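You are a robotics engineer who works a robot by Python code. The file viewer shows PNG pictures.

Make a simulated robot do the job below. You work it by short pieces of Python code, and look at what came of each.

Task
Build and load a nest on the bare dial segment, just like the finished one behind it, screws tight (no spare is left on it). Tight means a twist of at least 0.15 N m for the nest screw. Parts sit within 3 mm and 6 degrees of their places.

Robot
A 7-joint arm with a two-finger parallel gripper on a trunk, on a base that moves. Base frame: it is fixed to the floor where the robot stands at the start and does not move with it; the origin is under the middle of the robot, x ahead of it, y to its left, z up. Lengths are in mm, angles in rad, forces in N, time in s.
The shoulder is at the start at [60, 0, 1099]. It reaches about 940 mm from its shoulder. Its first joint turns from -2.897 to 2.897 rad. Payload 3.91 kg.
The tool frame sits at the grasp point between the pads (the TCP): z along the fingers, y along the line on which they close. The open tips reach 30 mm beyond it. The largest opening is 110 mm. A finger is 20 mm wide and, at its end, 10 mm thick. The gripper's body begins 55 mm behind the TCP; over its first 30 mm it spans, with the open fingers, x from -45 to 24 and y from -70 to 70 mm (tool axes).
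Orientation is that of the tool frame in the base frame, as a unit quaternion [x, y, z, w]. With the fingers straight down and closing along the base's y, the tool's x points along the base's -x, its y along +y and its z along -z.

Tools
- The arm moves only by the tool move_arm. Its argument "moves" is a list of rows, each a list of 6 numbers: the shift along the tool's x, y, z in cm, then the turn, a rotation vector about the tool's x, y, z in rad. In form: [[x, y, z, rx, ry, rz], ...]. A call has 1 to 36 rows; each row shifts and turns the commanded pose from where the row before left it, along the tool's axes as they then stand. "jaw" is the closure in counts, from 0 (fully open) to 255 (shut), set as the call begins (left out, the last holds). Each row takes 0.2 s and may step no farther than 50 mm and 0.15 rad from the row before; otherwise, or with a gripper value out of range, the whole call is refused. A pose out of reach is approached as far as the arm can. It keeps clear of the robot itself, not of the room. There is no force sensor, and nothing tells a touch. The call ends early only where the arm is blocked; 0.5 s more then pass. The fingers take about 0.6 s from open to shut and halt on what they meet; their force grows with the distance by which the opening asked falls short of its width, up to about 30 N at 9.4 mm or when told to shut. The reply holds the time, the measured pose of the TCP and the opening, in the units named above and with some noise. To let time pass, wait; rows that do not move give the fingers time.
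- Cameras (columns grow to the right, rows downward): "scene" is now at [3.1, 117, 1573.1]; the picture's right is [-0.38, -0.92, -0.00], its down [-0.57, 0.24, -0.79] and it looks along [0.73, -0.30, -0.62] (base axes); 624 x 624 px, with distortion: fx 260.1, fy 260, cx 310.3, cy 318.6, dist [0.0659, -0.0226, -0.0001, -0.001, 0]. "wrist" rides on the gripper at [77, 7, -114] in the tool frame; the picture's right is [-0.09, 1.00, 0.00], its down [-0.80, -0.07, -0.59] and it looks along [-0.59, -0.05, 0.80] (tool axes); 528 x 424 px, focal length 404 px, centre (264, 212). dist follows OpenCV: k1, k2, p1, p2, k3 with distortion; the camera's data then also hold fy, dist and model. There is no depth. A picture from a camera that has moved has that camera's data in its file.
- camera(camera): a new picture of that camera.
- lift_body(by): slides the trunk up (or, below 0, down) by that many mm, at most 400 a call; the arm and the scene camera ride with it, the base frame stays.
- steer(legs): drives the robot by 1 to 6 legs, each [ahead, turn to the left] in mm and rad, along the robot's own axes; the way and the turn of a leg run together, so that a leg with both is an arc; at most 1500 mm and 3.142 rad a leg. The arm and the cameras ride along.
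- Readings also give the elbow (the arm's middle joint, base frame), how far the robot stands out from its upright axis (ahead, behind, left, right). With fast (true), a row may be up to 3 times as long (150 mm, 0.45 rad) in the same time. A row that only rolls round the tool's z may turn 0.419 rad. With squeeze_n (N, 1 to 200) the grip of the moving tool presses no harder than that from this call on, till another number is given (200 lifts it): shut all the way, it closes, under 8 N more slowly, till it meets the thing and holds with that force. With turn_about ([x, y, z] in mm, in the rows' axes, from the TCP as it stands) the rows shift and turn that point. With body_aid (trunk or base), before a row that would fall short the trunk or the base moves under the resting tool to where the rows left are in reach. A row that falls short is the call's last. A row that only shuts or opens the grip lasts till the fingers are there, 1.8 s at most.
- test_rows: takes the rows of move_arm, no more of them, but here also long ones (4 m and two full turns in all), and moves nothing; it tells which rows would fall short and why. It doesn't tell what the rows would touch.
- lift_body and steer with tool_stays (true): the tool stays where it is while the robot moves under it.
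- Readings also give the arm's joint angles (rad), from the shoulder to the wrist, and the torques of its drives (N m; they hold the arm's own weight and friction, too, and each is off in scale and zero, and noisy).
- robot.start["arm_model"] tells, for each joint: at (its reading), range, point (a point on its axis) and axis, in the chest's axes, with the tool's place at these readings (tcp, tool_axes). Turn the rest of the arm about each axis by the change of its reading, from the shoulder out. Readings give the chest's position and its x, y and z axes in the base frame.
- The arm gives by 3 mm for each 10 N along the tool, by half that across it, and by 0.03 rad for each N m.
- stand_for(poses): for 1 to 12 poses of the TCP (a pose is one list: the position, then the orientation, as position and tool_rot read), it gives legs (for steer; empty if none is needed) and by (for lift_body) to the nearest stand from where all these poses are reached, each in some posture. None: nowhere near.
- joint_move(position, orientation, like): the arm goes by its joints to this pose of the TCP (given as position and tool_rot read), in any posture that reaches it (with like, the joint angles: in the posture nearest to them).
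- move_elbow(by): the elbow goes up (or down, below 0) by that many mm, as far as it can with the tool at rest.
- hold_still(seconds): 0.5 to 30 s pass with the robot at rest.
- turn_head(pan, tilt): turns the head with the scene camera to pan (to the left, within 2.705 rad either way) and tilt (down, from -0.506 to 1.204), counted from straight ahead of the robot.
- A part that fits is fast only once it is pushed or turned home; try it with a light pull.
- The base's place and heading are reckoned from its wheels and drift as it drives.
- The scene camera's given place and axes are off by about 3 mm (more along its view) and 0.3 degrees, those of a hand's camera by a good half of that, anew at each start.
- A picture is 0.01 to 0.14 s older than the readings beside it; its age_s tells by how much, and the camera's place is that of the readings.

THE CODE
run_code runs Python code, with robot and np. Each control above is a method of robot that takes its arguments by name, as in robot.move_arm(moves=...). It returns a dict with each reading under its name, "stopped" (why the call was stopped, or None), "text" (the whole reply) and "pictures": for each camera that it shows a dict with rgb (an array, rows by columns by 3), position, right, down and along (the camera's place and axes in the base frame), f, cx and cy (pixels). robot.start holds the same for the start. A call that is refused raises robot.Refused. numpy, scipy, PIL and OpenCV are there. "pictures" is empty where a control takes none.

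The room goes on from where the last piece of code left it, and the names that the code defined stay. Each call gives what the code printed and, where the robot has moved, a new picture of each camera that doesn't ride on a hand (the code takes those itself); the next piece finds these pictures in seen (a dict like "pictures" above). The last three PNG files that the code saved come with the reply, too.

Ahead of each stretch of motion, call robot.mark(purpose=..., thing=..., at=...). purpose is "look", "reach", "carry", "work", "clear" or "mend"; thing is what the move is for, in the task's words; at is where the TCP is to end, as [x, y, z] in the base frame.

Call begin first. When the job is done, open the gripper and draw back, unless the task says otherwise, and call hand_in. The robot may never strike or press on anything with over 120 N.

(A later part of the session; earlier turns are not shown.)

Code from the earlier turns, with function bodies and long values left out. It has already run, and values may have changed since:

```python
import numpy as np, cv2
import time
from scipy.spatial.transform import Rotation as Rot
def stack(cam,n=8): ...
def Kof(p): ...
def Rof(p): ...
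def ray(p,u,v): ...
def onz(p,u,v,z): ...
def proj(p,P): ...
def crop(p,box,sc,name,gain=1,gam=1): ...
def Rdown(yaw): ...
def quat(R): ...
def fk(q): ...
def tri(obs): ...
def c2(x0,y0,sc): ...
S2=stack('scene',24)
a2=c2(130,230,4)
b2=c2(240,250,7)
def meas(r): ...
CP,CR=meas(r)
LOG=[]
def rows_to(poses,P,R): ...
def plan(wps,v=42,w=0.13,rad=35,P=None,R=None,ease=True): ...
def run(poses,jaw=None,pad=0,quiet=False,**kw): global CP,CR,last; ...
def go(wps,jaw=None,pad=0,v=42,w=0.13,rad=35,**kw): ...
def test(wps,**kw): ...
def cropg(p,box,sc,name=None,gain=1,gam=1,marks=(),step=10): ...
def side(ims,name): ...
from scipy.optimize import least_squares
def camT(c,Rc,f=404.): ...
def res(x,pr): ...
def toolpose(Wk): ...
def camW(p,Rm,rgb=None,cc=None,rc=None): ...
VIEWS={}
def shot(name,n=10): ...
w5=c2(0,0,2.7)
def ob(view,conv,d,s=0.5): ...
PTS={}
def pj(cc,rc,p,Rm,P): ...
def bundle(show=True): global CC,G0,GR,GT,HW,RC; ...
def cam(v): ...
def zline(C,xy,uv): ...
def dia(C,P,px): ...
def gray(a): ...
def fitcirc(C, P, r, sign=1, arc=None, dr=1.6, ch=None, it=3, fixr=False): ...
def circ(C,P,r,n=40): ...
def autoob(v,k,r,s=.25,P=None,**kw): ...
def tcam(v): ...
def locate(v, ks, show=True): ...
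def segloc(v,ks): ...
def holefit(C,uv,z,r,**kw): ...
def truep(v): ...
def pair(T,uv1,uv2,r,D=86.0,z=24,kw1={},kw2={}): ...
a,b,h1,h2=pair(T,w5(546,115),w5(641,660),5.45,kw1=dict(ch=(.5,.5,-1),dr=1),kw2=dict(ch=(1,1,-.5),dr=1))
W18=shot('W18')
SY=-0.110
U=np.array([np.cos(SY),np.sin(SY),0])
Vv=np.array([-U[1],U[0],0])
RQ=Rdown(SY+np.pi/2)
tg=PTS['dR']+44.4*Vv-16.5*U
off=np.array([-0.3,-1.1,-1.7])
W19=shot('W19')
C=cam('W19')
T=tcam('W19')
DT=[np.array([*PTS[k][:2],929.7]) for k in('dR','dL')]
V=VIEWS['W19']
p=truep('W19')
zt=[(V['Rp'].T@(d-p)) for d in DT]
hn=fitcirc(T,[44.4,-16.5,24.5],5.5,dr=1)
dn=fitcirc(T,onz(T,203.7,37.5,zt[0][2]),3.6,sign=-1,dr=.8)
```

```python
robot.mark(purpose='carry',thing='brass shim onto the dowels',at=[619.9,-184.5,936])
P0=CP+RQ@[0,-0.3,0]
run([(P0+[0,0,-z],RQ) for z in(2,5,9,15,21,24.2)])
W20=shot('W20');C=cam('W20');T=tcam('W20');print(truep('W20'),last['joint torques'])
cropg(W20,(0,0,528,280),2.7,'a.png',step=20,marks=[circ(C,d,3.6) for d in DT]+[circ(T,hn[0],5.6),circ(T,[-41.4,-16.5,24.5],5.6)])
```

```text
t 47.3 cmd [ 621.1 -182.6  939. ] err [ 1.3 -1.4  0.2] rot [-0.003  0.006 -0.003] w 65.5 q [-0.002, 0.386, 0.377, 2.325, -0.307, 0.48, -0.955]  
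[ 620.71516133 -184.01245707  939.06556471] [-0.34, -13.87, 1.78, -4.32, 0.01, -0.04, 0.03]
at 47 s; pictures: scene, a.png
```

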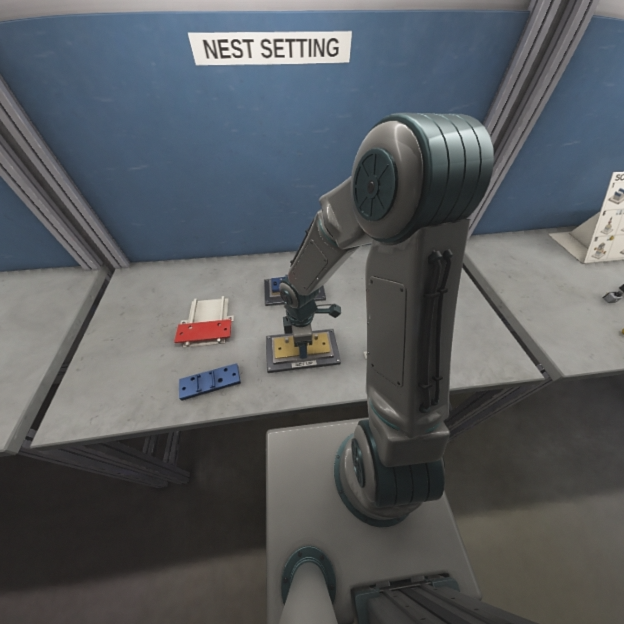

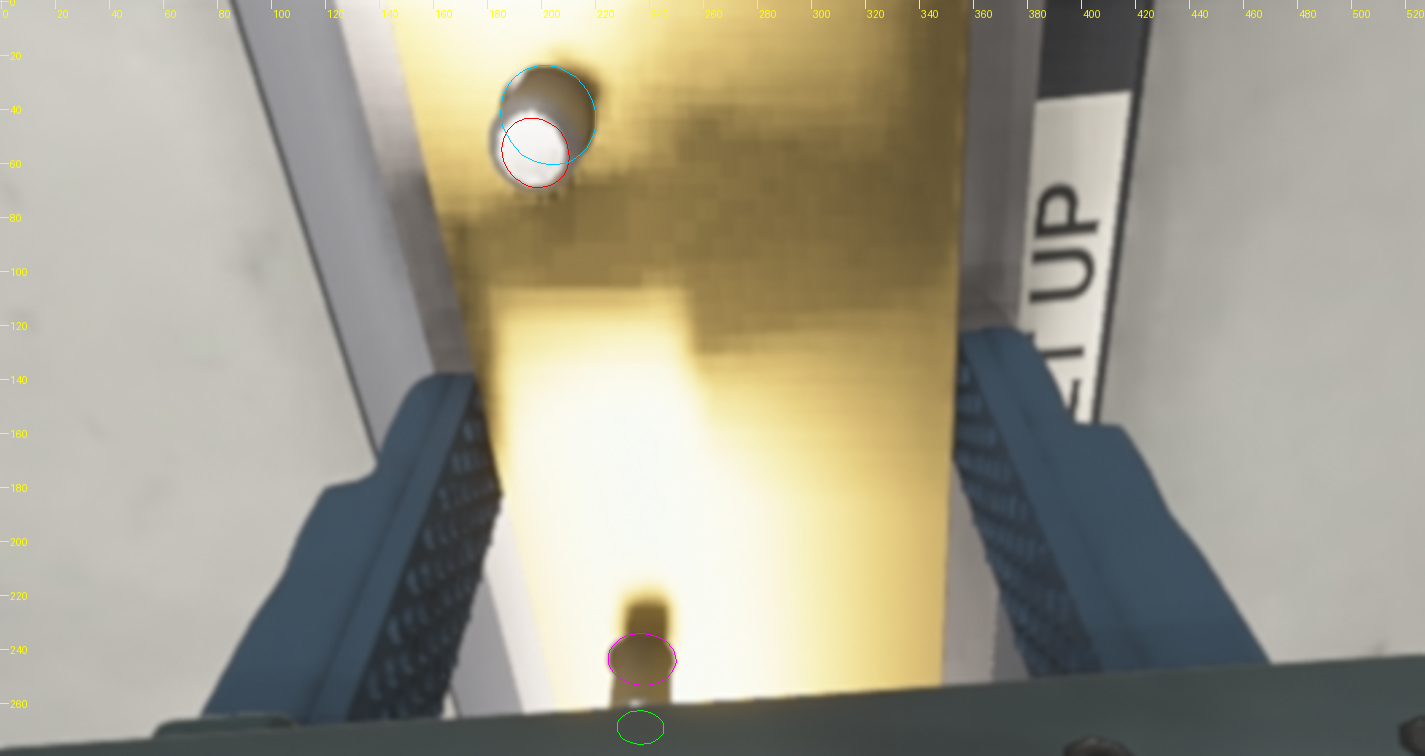

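```python
V=VIEWS['W20'];print(V['pp'],V['pr'],V['pf'],LOG[-2][2]['joint torques'],last['joint torques'],last['chest position'],LOG[-2][2]['chest position'])
for nm in('W19','W20'):
    T=tcam(nm)
    e={'W19':[(290,0),(403,398),(1089,0),(1053,365)],'W20':[(231,0),(378,455),(1152,0),(1097,420)]}[nm]
    for z in(42,45,48,64,67):
        q=[onz(T,*w5(*x),z) for x in e];print(nm,z,round(q[2][1]-q[0][1],1),round(q[3][1]-q[1][1],1))
print(fitcirc(tcam('W20'),onz(tcam('W20'),*w5(531,146),9),3.6,sign=-1,dr=.8))
```

```text
[ 619.03032266 -184.02491414  938.93112942] [ 622.4 -184.   939.2] [ 621.40362818 -184.99183671  936.99277394] [-0.61, -13.68, 1.75, -5.11, 0.03, 0.12, -0.01] [-0.34, -13.87, 1.78, -4.32, 0.01, -0.04, 0.03] [213.2, -249.8, 1098.9] [212.9, -249.9, 1098.9]
W19 42 100.5 100.9
W19 45 102.4 102.8
W19 48 104.4 104.8
W19 64 114.8 115.3
W19 67 116.8 117.3
W20 42 115.8 115.4
W20 45 118.1 117.7
W20 48 120.3 119.9
W20 64 132.4 131.9
W20 67 134.6 134.2
(array([ 44.41698778, -16.70264205,   9.        ]), np.float64(3.658542906021327), np.float64(0.05372613404291293))
at 47 s; pictures: none, as the robot has not moved
```

```python
bsL=PTS['bL']+(PTS['sL']-PTS['dL']);bsR=PTS['bR']+(PTS['sR']-PTS['dR'])
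KN=[(PTS['dL'],b2(328,652)),(PTS['dR'],b2(531,628)),(PTS['sL'],b2(279,698)),(PTS['sR'],b2(585,664)),(bsL,a2(226,316)),(bsR,a2(390,300)),(PTS['rh1'],b2(970,708)),(PTS['tabc0'],b2(872,767)),(PTS['f_scrL'],b2(244,232)),(PTS['f_scrR'],b2(505,209)),(PTS['f_plung'],b2(352,172))]
def scam(x,S=S2):
    C=dict(S);Rm=Rot.from_rotvec(x[3:]).as_matrix()@Rof(S2);C.update(position=S2['position']+x[:3],right=Rm[0],down=Rm[1],along=Rm[2]);return C
o=least_squares(lambda x:np.r_[np.concatenate([(proj(scam(x),P)[0]-uv)/.4 for P,uv in KN]),x[:3]/6,x[3:]/.02],np.zeros(6),x_scale=[1,1,1,.002,.002,.002],loss='soft_l1');SX=o.x;print(SX.round(4),o.fun.round(1))
SC=scam(SX)
for z in(894,897,900):
    q=[onz(SC,*a2(*x),z) for x in[(215,634),(415,577),(249,595),(381,558),(360,600)]];print(z,[x.round(1)[:2].tolist() for x in q],np.linalg.norm(q[0]-q[1]))
print([onz(SC,*a2(*x),882).round(1) for x in[(200,681),(441,611)]])
```

```text
[-8.9394e+00 -1.1510e+00  7.3900e-01  6.8000e-03  1.7000e-03  6.6000e-03] [ 0.3 -0.2 -0.1  0.5  0.   0.7 -0.   0.6  0.1 -0.6 -0.5  0.2 -1.1  0.3
  2.3 -2.4  0.2 -0.   0.2 -0.2 -0.3 -0.  -1.5 -0.2  0.1  0.3  0.1  0.3]
894 [[574.9, 142.8], [584.1, 15.0], [598.0, 122.7], [604.4, 36.8], [576.1, 51.5]] 128.10812376614192
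897 [[573.3, 141.6], [582.5, 14.4], [596.3, 121.6], [602.6, 36.1], [574.4, 50.7]] 127.52646540024352
900 [[571.7, 140.5], [580.8, 13.8], [594.6, 120.6], [600.9, 35.4], [572.8, 50.0]] 126.94480703434515
[array([550.5, 154.7, 882. ]), array([560.8,   1.6, 882. ])]
at 47 s; pictures: none, as the robot has not moved
```

```python
robot.mark(purpose='clear',thing='brass shim',at=[620,-184.5,975])
run([(CP+[0,0,-0.7],RQ),(CP+[0,0,-0.7],RQ)],jaw=74)
RN=Rdown(0.072+np.pi/2)
robot.mark(purpose='reach',thing='blue nest',at=[579,79,915])
go([((CP[0],CP[1],978),RQ),((579.5,75,975),RN)],rad=16)
W21=shot('W21');C=cam('W21')
cropg(W21,(0,0,528,280),2.7,'a.png',step=20)
S4=stack('scene',8);crop(S4,(250,310,350,385),10,'b.png',1.2)
```

```text
t 48.1 cmd [ 621.1 -182.6  938.3] err [ 1.3 -1.1 -0.7] rot [-0.003  0.003 -0.003] w 77.5 q [0.0, 0.387, 0.375, 2.325, -0.307, 0.478, -0.956]  
t 50.5 cmd [579.5  75.  975. ] err [ 0.1 -0.9 -0.3] rot [-0.003 -0.    -0.003] w 77.5 q [-0.545, 0.501, 0.503, 1.997, -0.358, 0.73, -0.501]
at 50 s; pictures: scene, a.png, b.png
```

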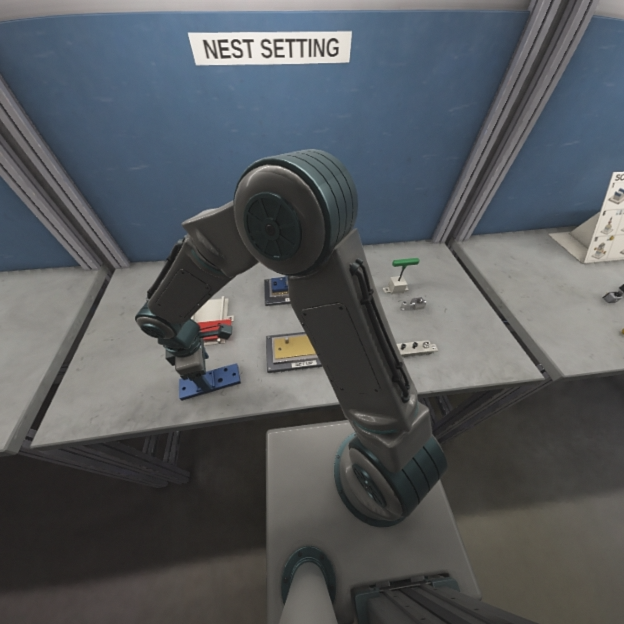

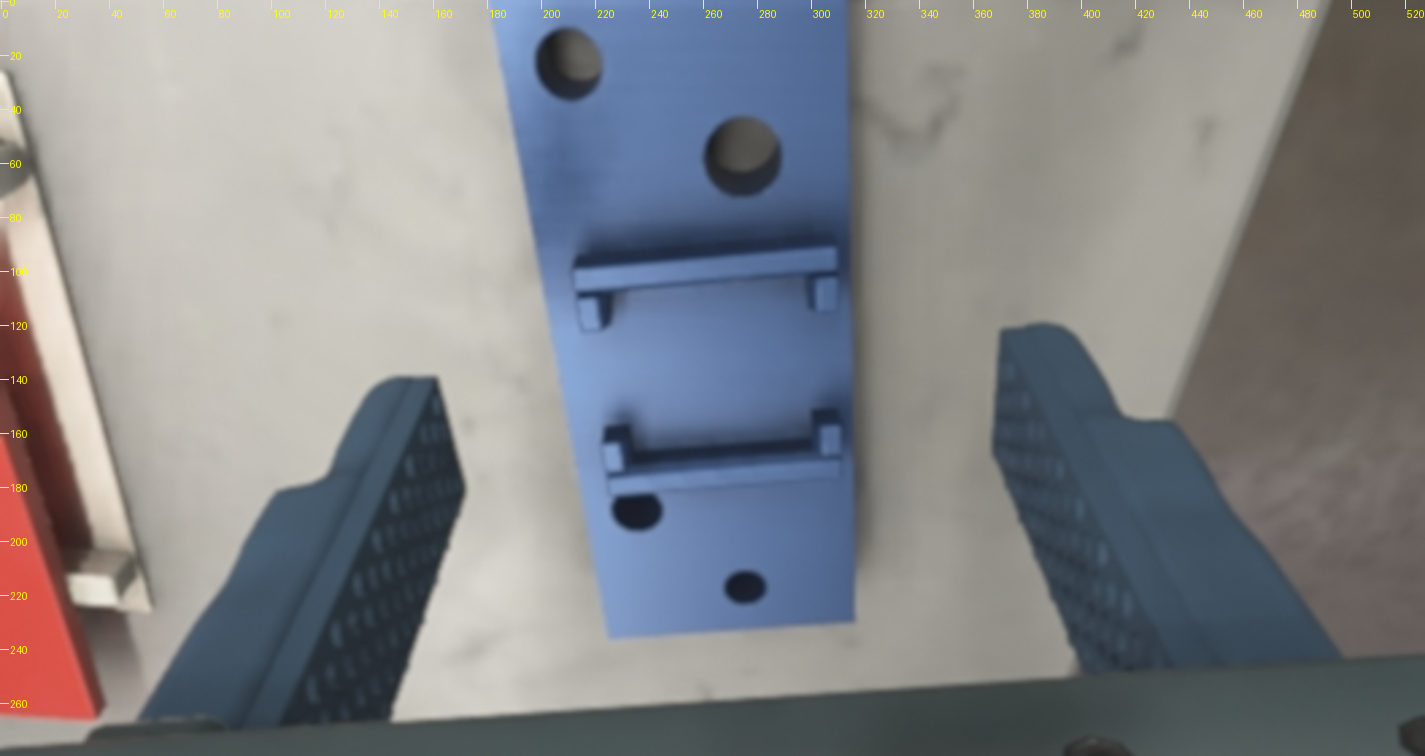

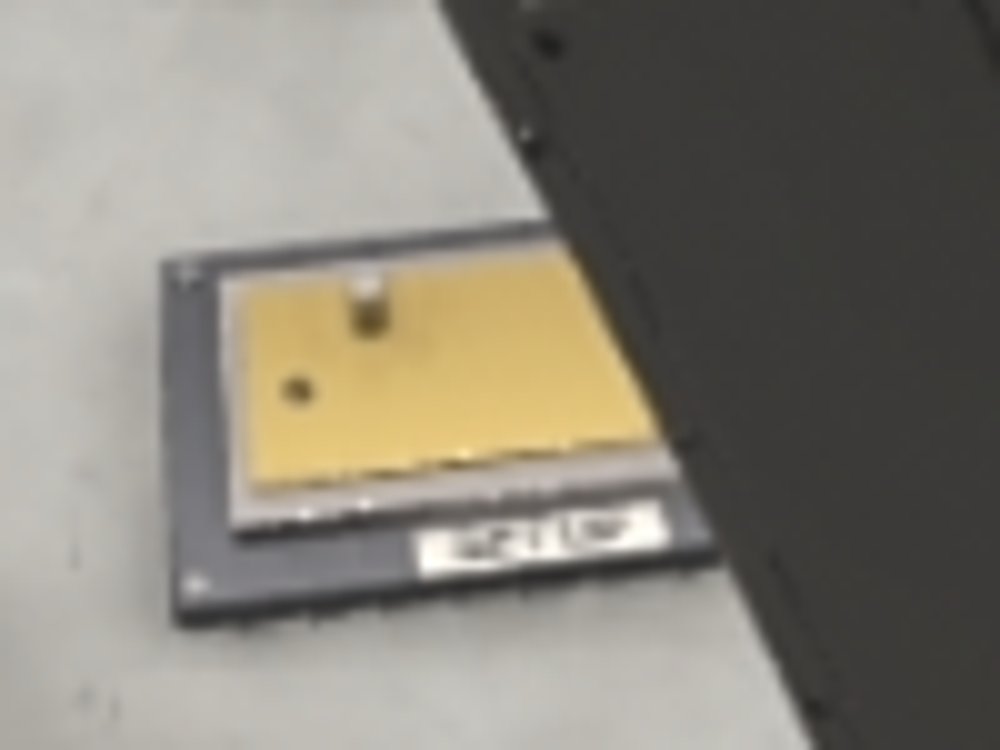

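```python
C=cam('W21');BL=(-.3,0,1.)
a,b,h1,h2=pair(C,w5(569,64),w5(637,510),5.3,z=896,kw1=dict(ch=BL),kw2=dict(ch=BL,arc=(np.pi/2,2.0)))
print(a.round(2),b.round(2),h1[1:3],h2[1:3]);zN=a[2]
h3=holefit(C,w5(742,156),zN,6.5,ch=BL);h4=holefit(C,w5(744,586),zN,4.7,ch=BL);print(h3[:3],h4[:3])
d=b-a;yN=np.arctan2(-d[0],d[1]);print('yaw',yN)
uN=np.array([np.cos(yN),np.sin(yN),0]);vN=np.array([-uN[1],uN[0],0])
loc=lambda P:np.array([(P-a)@uN,(P-a)@vN,P[2]-a[2]]).round(2)
print('hex hole',loc(h3[0]),'sL',loc(h4[0]),'edges',[loc(onz(C,*w5(*q),zN)) for q in[(491,0),(609,637),(848,0),(855,621)]])
print('wall base',[loc(onz(C,*w5(*q),zN)) for q in[(577,255),(836,246)]])
for hz in(6,8,10):print(hz,'wall top',[loc(onz(C,*w5(*q),zN+hz)) for q in[(574,268),(836,250),(577,291),(836,272),(609,476),(840,459),(611,493),(840,475),(601,329),(816,309),(621,441),(820,425)]])
# thickness from the floor seen through the hex hole
for t in(10,12,14,16):print(t,proj(C,h3[0]+vN*h3[1]-[0,0,t]))
cropg(W21,(185,0,325,245),4.5,'a.png',marks=[circ(C,h[0],h[1]) for h in(h1,h2,h3,h4)])
```

```text
[602.91  37.2  895.77] [597.05 123.   895.77] (np.float64(5.382631854437052), np.float64(0.04095885821896533)) (np.float64(5.201602874615912), np.float64(0.006037800521600934))
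(array([574.87724303,  52.27884831, 895.77298576]), np.float64(6.568171145103193), np.float64(0.041515379292366934)) (array([574.57605192, 143.70125934, 895.77298576]), np.float64(4.452472379731545), np.float64(0.042092916621635675))
yaw 0.06820504334006966
hex hole [-26.94  16.95   0.  ] sL [-21.01 108.18   0.  ] edges [array([ 10.65, -10.32,   0.  ]), array([ 10.81, 119.5 ,   0.  ]), array([-44.92,  -5.47,   0.  ]), array([-44.76, 119.64,   0.  ])]
wall base [array([ 3.81, 31.21,  0.  ]), array([-42.26,  33.58,   0.  ])]
6 wall top [array([ 3.74, 31.32,  6.  ]), array([-41.75,  32.07,   6.  ]), array([ 3.89, 35.5 ,  6.  ]), array([-41.67,  35.99,   6.  ]), array([ 3.72, 73.72,  6.  ]), array([-41.68,  73.78,   6.  ]), array([ 3.89, 77.67,  6.  ]), array([-41.62,  77.43,   6.  ]), array([ 0.73, 42.95,  6.  ]), array([-37.99,  42.51,   6.  ]), array([ 0.29, 66.12,  6.  ]), array([-38.02,  65.95,   6.  ])]
8 wall top [array([ 3.41, 30.58,  8.  ]), array([-41.59,  31.33,   8.  ]), array([ 3.56, 34.72,  8.  ]), array([-41.51,  35.21,   8.  ]), array([ 3.4 , 72.53,  8.  ]), array([-41.52,  72.59,   8.  ]), array([ 3.56, 76.43,  8.  ]), array([-41.45,  76.19,   8.  ]), array([ 0.44, 42.09,  8.  ]), array([-37.86,  41.65,   8.  ]), array([ 0.  , 65.01,  8.  ]), array([-37.89,  64.84,   8.  ])]
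10 wall top [array([ 3.08, 29.85, 10.  ]), array([-41.42,  30.58,  10.  ]), array([ 3.23, 33.94, 10.  ]), array([-41.35,  34.42,  10.  ]), array([ 3.07, 71.33, 10.  ]), array([-41.36,  71.39,  10.  ]), array([ 3.23, 75.19, 10.  ]), array([-41.29,  74.96,  10.  ]), array([ 0.14, 41.23, 10.  ]), array([-37.74,  40.79,  10.  ]), array([-0.29, 63.89, 10.  ]), array([-37.77,  63.73,  10.  ])]
10 [[275.30873343  65.80854671]]
12 [[275.21667008  64.56949192]]
14 [[275.12608885  63.35038465]]
16 [[275.03695425  62.15074705]]
at 50 s; pictures: a.png
```

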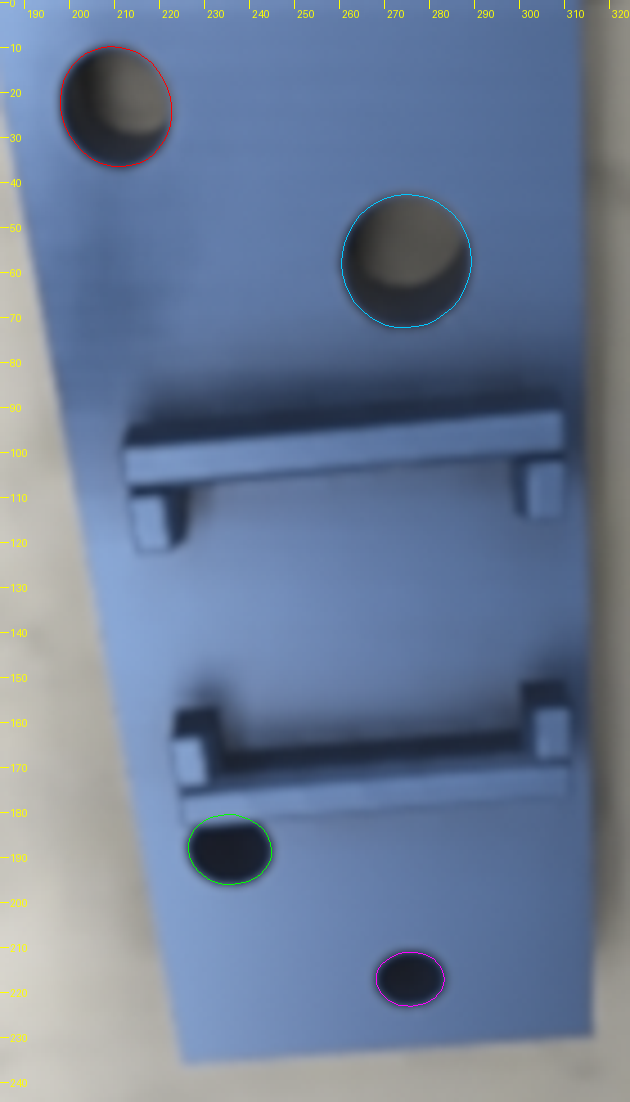

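```python
RN=Rdown(yN+0.003+np.pi/2)
cen=a-17.05*uN+44*vN;off=truep('W21')-CP;print(cen,off)
off=np.array([off[0],off[1],-1.0])
tg=np.array([cen[0],cen[1],915.7])-off
robot.mark(purpose='reach',thing='blue nest',at=[float(cen[0]),float(cen[1]),915.7])
go([(tg+[0,0,30],RN),(tg,RN)],v=28,rad=12)
W22=shot('W22');T=tcam('W22')
cropg(W22,(0,0,528,280),2.7,'a.png',step=20,marks=[circ(T,[44,-17.05,19.9],5.35),circ(T,[-42,-17.05,19.9],5.35),circ(T,[27.05,9.9,19.9],6.55)])
```

```text
[582.90498196  79.93694546 895.77298576] [-0.31723354 -0.22461788 -0.69316699]
t 51.6 cmd [583.2  80.2 916.7] err [ 0.7 -1.4  8.5] rot [-0.     0.011 -0.003] w 77.5 q [-0.586, 0.614, 0.452, 1.983, -0.417, 0.644, -0.461]
at 52 s; pictures: scene, a.png
```

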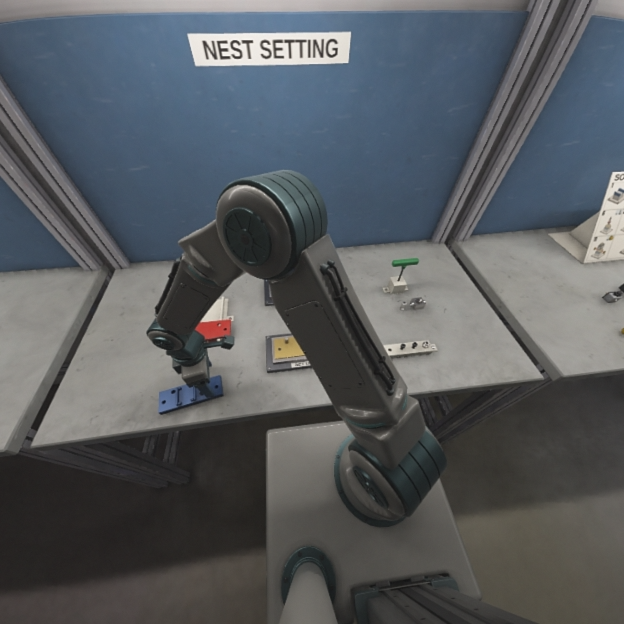

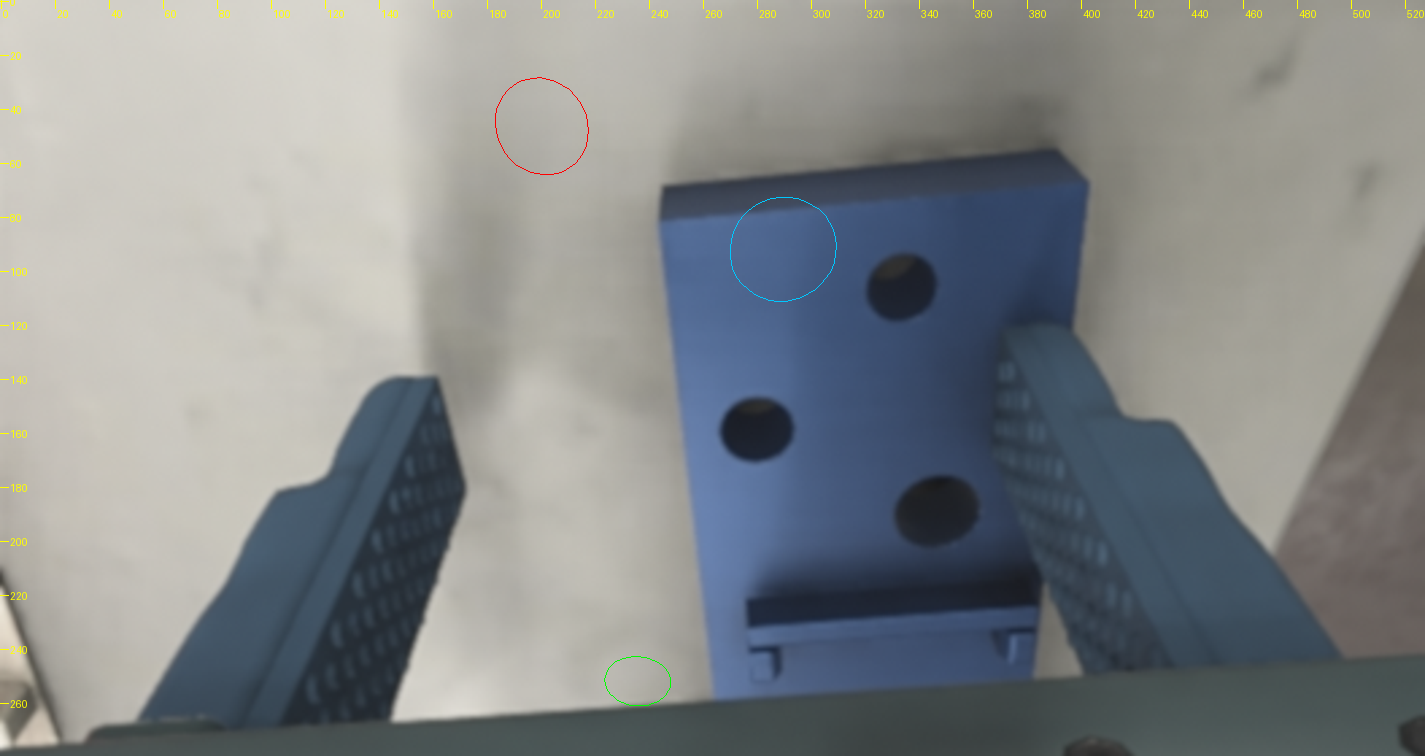

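```python
C=cam('W22');print(last['joint torques'],truep('W22'))
NL={'dR':(0,0),'dL':(0,86),'sR':(-21,-20),'sL':(-21,108),'hx':(-26.94,16.95)}
def nestfit(C,obs,z):
    A=np.array([NL[k] for k in obs]);Bp=np.array([obs[k][:2] for k in obs])
    ma,mb=A.mean(0),Bp.mean(0);Hh=(A-ma).T@(Bp-mb);th=np.arctan2(Hh[0,1]-Hh[1,0],Hh[0,0]+Hh[1,1]);R2=Rot.from_euler('z',th).as_matrix()[:2,:2]
    t=mb-R2@ma;sc=np.sqrt(((Bp-mb)**2).sum()/((A-ma)**2).sum())
    return np.r_[t,z],th,sc
ob_={k:holefit(C,w5(*q),895.8,r_,ch=BL)[0] for k,q,r_ in[('dR',(757,429),5.35),('sR',(901,286),4.5),('hx',(936,511),6.55)]}
a,yN,sc=nestfit(C,ob_,895.8);print(a,yN,sc)
e1,e2=onz(C,*w5(660,220),895.8),onz(C,*w5(714,697),895.8);print('edge yaw',np.arctan2(-(e2-e1)[0],(e2-e1)[1]))
uN=np.array([np.cos(yN),np.sin(yN),0]);vN=np.array([-uN[1],uN[0],0]);cen=a-17.05*uN+44*vN;print(cen)
RN=Rdown(yN+0.003+np.pi/2)
robot.mark(purpose='mend',thing='blue nest',at=[float(cen[0]),float(cen[1]),945])
go([((CP[0],CP[1],948),CR),((cen[0],cen[1]+.7,946),RN)],v=28,rad=8)
W23=shot('W23');T=tcam('W23');zz=truep('W23')[2]-895.8
cropg(W23,(0,0,528,280),2.7,'a.png',step=20,marks=[circ(T,[44,-17.05,zz],5.35),circ(T,[-42,-17.05,zz],5.35),circ(T,[27.05,9.9,zz],6.55)])
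```

```text
[-0.64, -7.51, 1.57, -0.28, -0.27, -0.76, 0.08] [583.6916649   80.00243199 924.95857528]
[578.08701914  82.64348199 895.8       ] 0.06839417886843147 0.9976071881241075
edge yaw 0.06455732416300504
[558.06988328 125.37539948 895.8       ]
t 52.9 cmd [558.1 126.1 946. ] err [-0.9 -2.3 -2.8] rot [-0.004 -0.002 -0.002] w 77.5 q [-0.693, 0.606, 0.464, 1.922, -0.405, 0.712, -0.368]
at 53 s; pictures: scene, a.png
```

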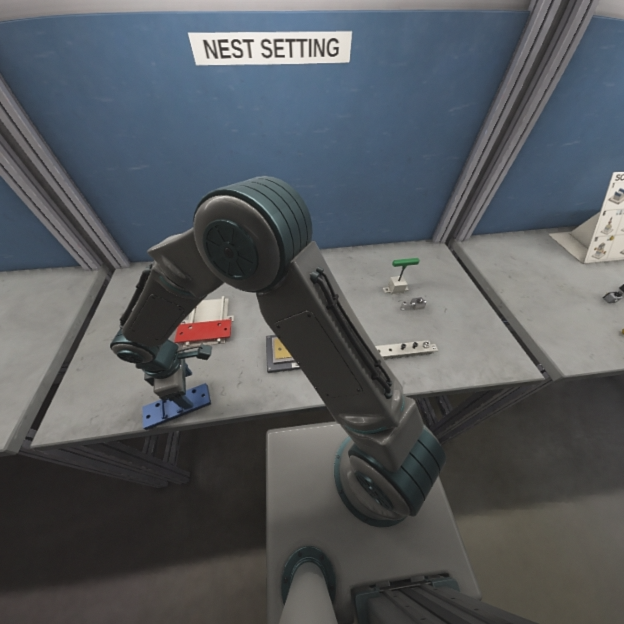

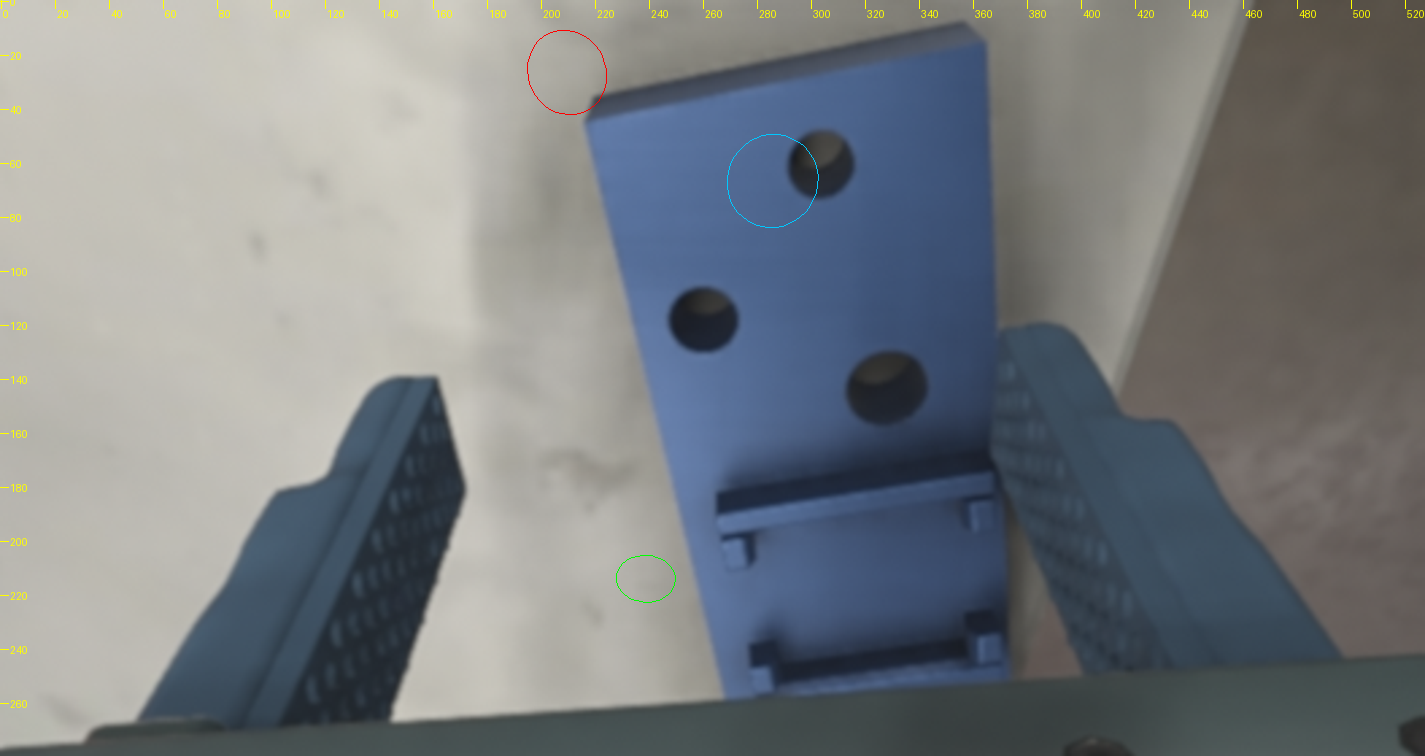

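```python
def nestpose(v,uvs):
    C=cam(v);o_={k:holefit(C,q,895.8,r_,ch=BL) for k,q,r_ in zip(('dR','sR','hx'),uvs,(5.35,4.5,6.55))}
    return nestfit(C,{k:h[0] for k,h in o_.items()},895.8),[h[3] for h in o_.values()]
uvs=[w5(703,319),w5(821,163),w5(886,387)]
print(nestpose('W23',uvs))
t0=time.time();W24=shot('W24',4);print(nestpose('W24',uvs));print(np.abs(W24['rgb']-W23['rgb']).mean())
C=cam('W24')
print('bench edge',[onz(C,*w5(*q),881.5).round(1) for q in[(1247,0),(1115,385)]])
cropg(W24,(0,0,528,280),2.7,'a.png',step=20)
S5=stack('scene',6);crop(S5,(110,350,250,450),8,'b.png',1.3)
```

```text
((array([558.99721424, 118.08714499, 895.8       ]), np.float64(0.16706065759878505), np.float64(0.9986028498505058)), [array([260.22258455, 118.22890492]), array([303.74130297,  60.64586824]), array([328.09230708, 143.53585967])])
((array([558.99851191, 118.08510666, 895.8       ]), np.float64(0.16707135171766285), np.float64(0.9984470854998727)), [array([260.21636491, 118.23131266]), array([303.74793804,  60.64886439]), array([328.08470429, 143.51774132])])
0.39544911080141026
bench edge [array([480.4,  77.2, 881.5]), array([487.2, 137.6, 881.5])]
at 53 s; pictures: a.png, b.png
```

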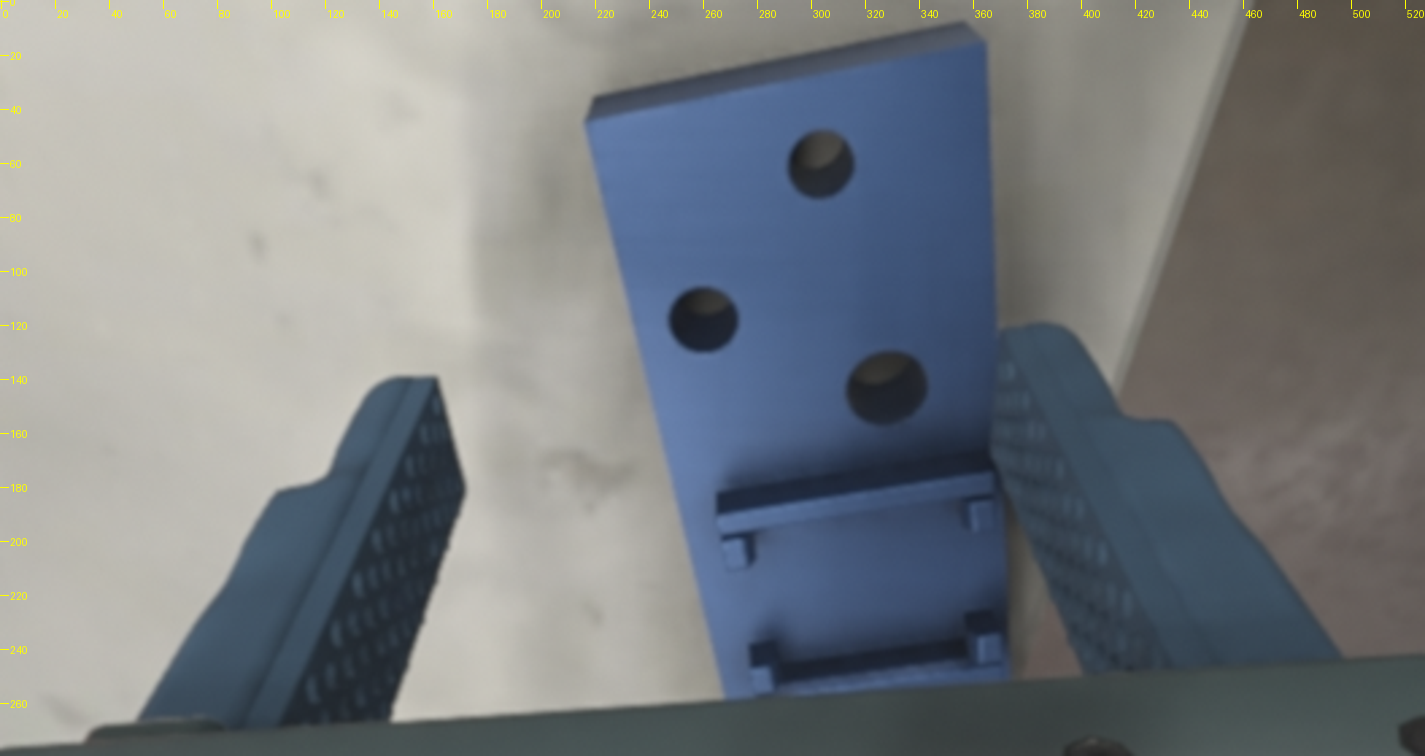

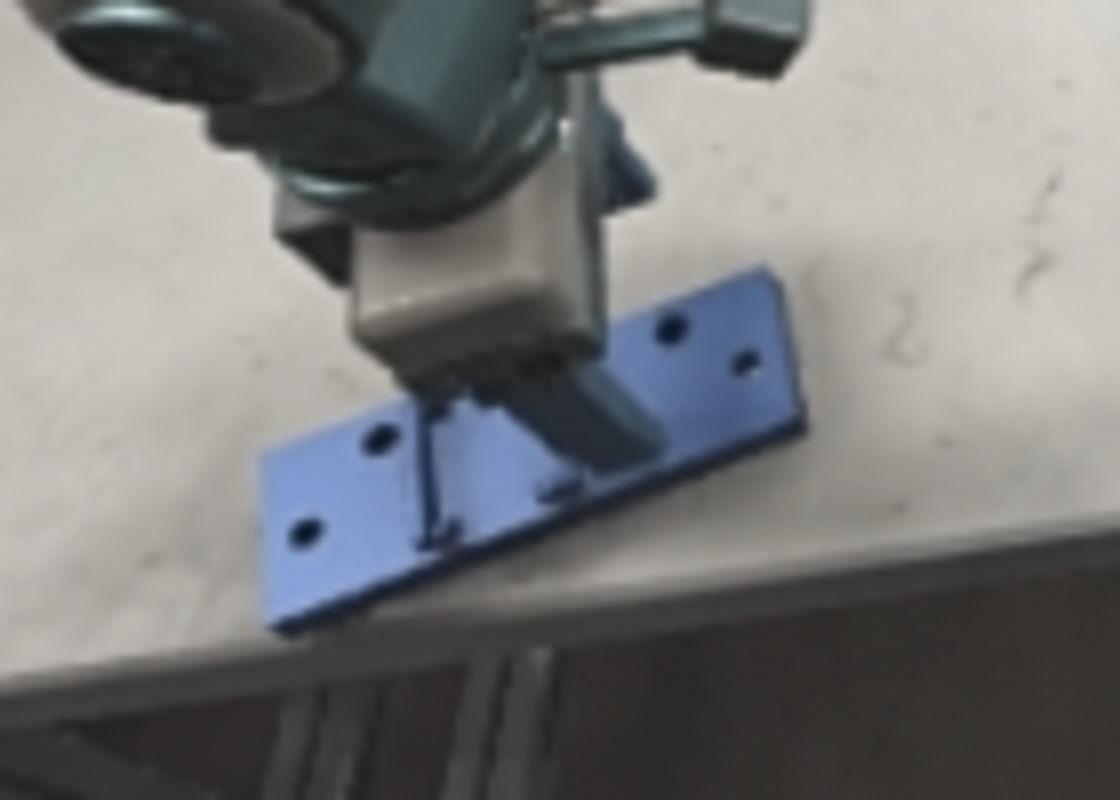

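```python
(a,yN,sc),_=nestpose('W24',uvs)
uN=np.array([np.cos(yN),np.sin(yN),0]);vN=np.array([-uN[1],uN[0],0]);cen=a-17.05*uN+44*vN;print(cen)
RN=Rdown(yN+0.003+np.pi/2);off=np.array([-0.5,-1.2,-1.5])
robot.mark(purpose='mend',thing='blue nest',at=[float(cen[0]),float(cen[1]),915.7])
go([(np.array([cen[0],cen[1],938])-off,RN)],v=28,jaw=45)
W25=shot('W25',6);C=cam('W25')
pred=[proj(C,a+NL[k][0]*uN+NL[k][1]*vN)[0] for k in('dR','dL','hx')]
o_={k:holefit(C,q,895.8,r_,ch=BL,dr=2.5) for k,q,r_ in zip(('dR','hx'),(pred[0],pred[2]),(5.35,6.55))}
print({k:(h[0].round(2),round(h[1],2),round(h[2],2)) for k,h in o_.items()},a)
ok=all(h[2]<.15 for h in o_.values()) and abs(o_['dR'][1]-5.35)<.3 and abs(o_['hx'][1]-6.55)<.3
cropg(W25,(0,0,528,280),2.7,'a.png',step=20,marks=[circ(C,h[0],h[1]) for h in o_.values()])
if ok:
    dl=(o_['dR'][0]-a);tp=truep('W25');tg=CP+np.array([cen[0]+dl[0]-tp[0],cen[1]+dl[1]-tp[1],915.7-tp[2]])
    go([(tg,RN)],v=15)
    W26=shot('W26',6);T=tcam('W26')
    cropg(W26,(0,0,528,280),2.7,'b.png',step=20,marks=[circ(T,[44,-17.05,19.9],5.35),circ(T,[-42,-17.05,19.9],5.35),circ(T,[27.05,9.9,19.9],6.55)])
```

```text
[534.86892721 158.63711822 895.8       ]
t 53.9 cmd [535.4 159.8 939.5] err [-0.4 -1.3 -1.5] rot [-0.007 -0.002 -0.002] w 90.4 q [-0.768, 0.651, 0.48, 1.868, -0.435, 0.735, -0.372]  
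{'dR': (array([559.61, 117.98, 895.8 ]), np.float64(5.43), np.float64(0.0)), 'hx': (array([530.2 , 130.22, 895.8 ]), np.float64(6.61), np.float64(0.06))} [558.99851191 118.08510666 895.8       ]
t 54.9 cmd [536.7 160.  917.4] err [-0.6 -1.8 -3.4] rot [-0.006 -0.    -0.002] w 90.4 q [-0.785, 0.691, 0.456, 1.871, -0.459, 0.691, -0.354]
at 55 s; pictures: scene, a.png, b.png
```

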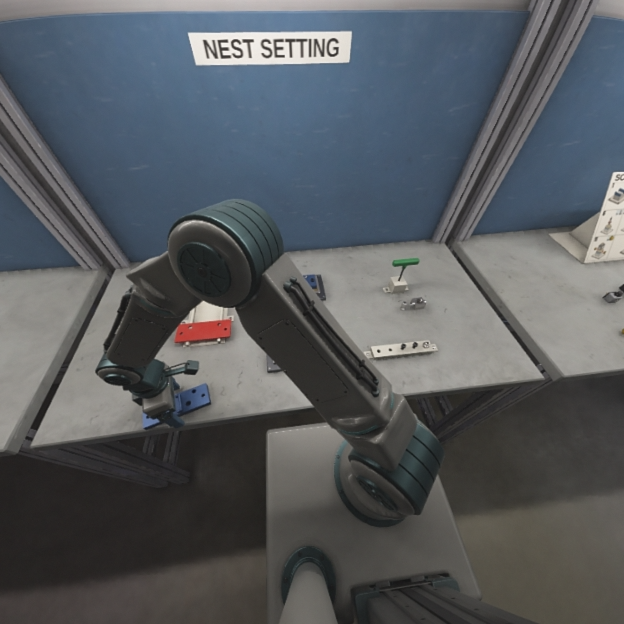

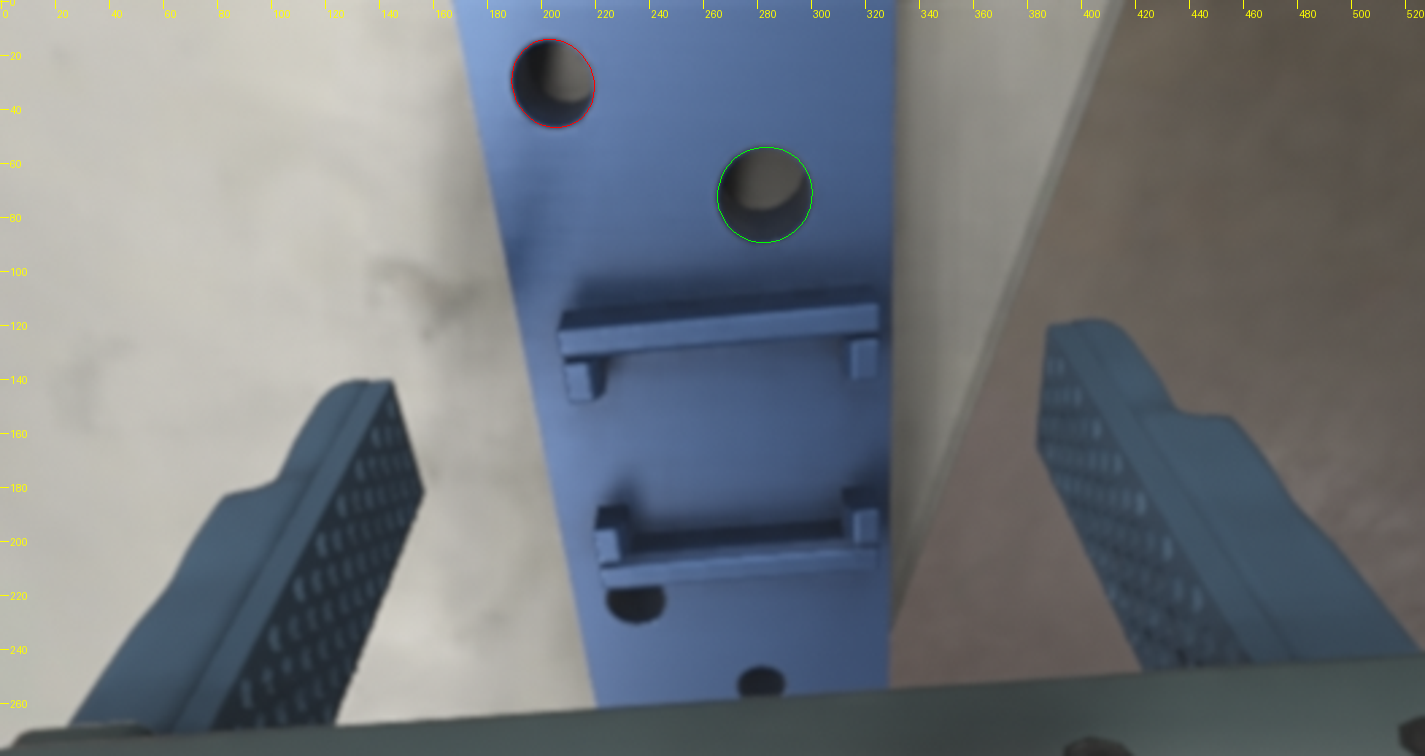

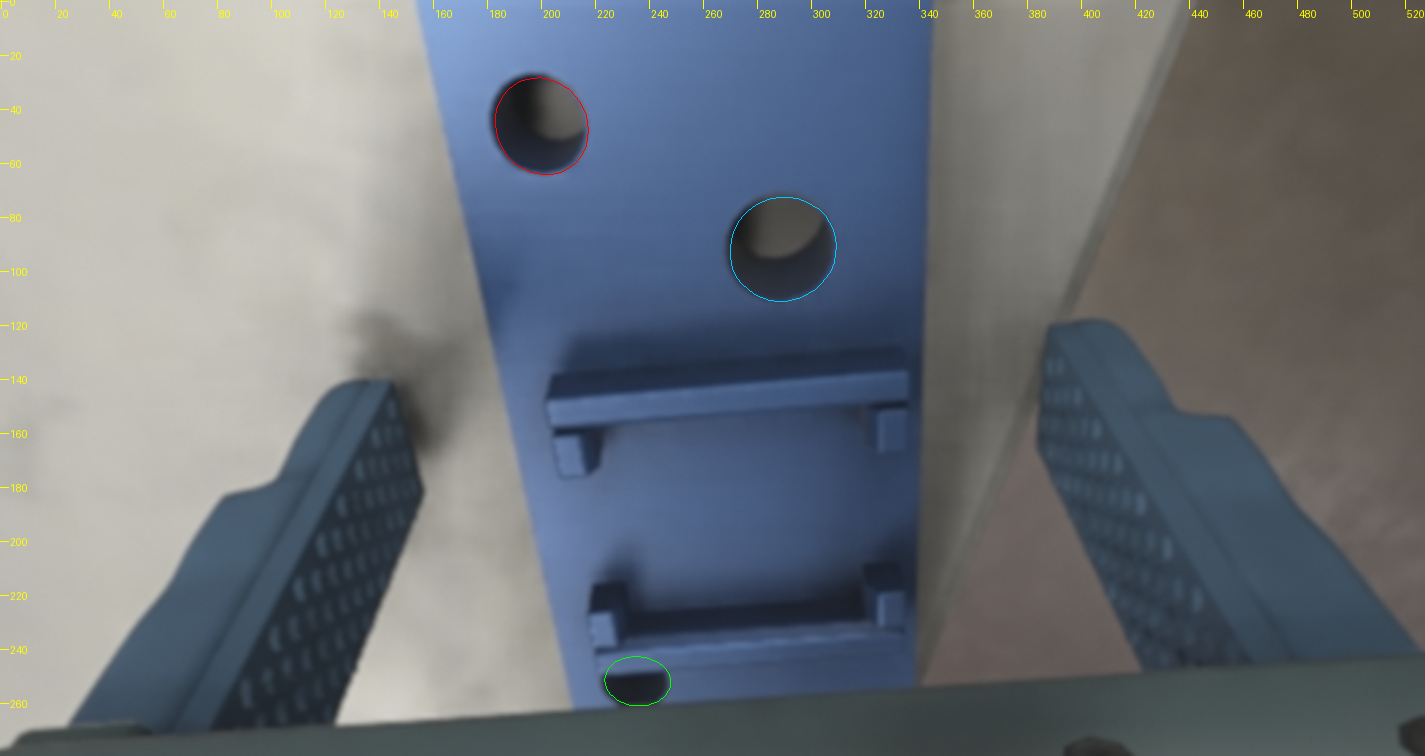

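```python
robot.mark(purpose='reach',thing='blue nest',at=[535.5,158.6,915.7])
run([],jaw=255,pad=2)
W27=shot('W27',6);T=tcam('W27')
hn=fitcirc(T,[44,-17.05,19.6],5.35,ch=BL);hh=fitcirc(T,[27.05,9.9,19.6],6.55,ch=BL);print(hn,hh,np.linalg.norm(hn[0]-hh[0]),np.hypot(26.94,16.95))
if 50<last['width']<58:
    tg=PTS['dR']+hn[0][0]*Vv+hn[0][1]*U;tg[2]=968
    off=np.array([-0.6,-1.3,-2.0])
    robot.mark(purpose='carry',thing='blue nest',at=[float(x) for x in tg])
    RQ2=Rdown(SY+np.pi/2+0.003)
    go([((CP[0]+5,CP[1]-10,965),CR),(tg-off+[0,0,14],RQ2),(tg-off,RQ2)],rad=16)
    W28=shot('W28');C=cam('W28');T=tcam('W28')
    cropg(W28,(0,0,528,280),2.7,'a.png',step=20,marks=[circ(C,d,3.6) for d in DT]+[circ(T,hn[0],hn[1]),circ(T,hh[0],hh[1])])
    side([cropg(W28,(170,15,230,75),11,gam=.6,marks=[circ(C,DT[0],3.6)]),cropg(W28,(210,225,265,270),11,gam=.6,marks=[circ(C,DT[1],3.6)])],'b.png')
```

```text
t 55.9 cmd [536.7 160.  917.4] err [-0.6 -1.8 -3.5] rot [-0.006  0.002 -0.002] w 55.7 q [-0.784, 0.691, 0.456, 1.871, -0.459, 0.691, -0.354]  
(array([ 44.54844116, -16.8550223 ,  19.6       ]), np.float64(5.44973202524452), np.float64(0.0035475672398281866)) (array([27.58476453, 10.05737915, 19.6       ]), np.float64(6.638583933283919), np.float64(0.04350655099879034)) 31.8126339236493 31.82869931366973
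t 58.6 cmd [ 620.7 -182.1  970. ] err [ 1.6 -1.1 -1. ] rot [-0.007 -0.001  0.002] w 55.7 q [0.044, 0.307, 0.426, 2.314, -0.248, 0.559, -1.018]
at 59 s; pictures: scene, a.png, b.png
```

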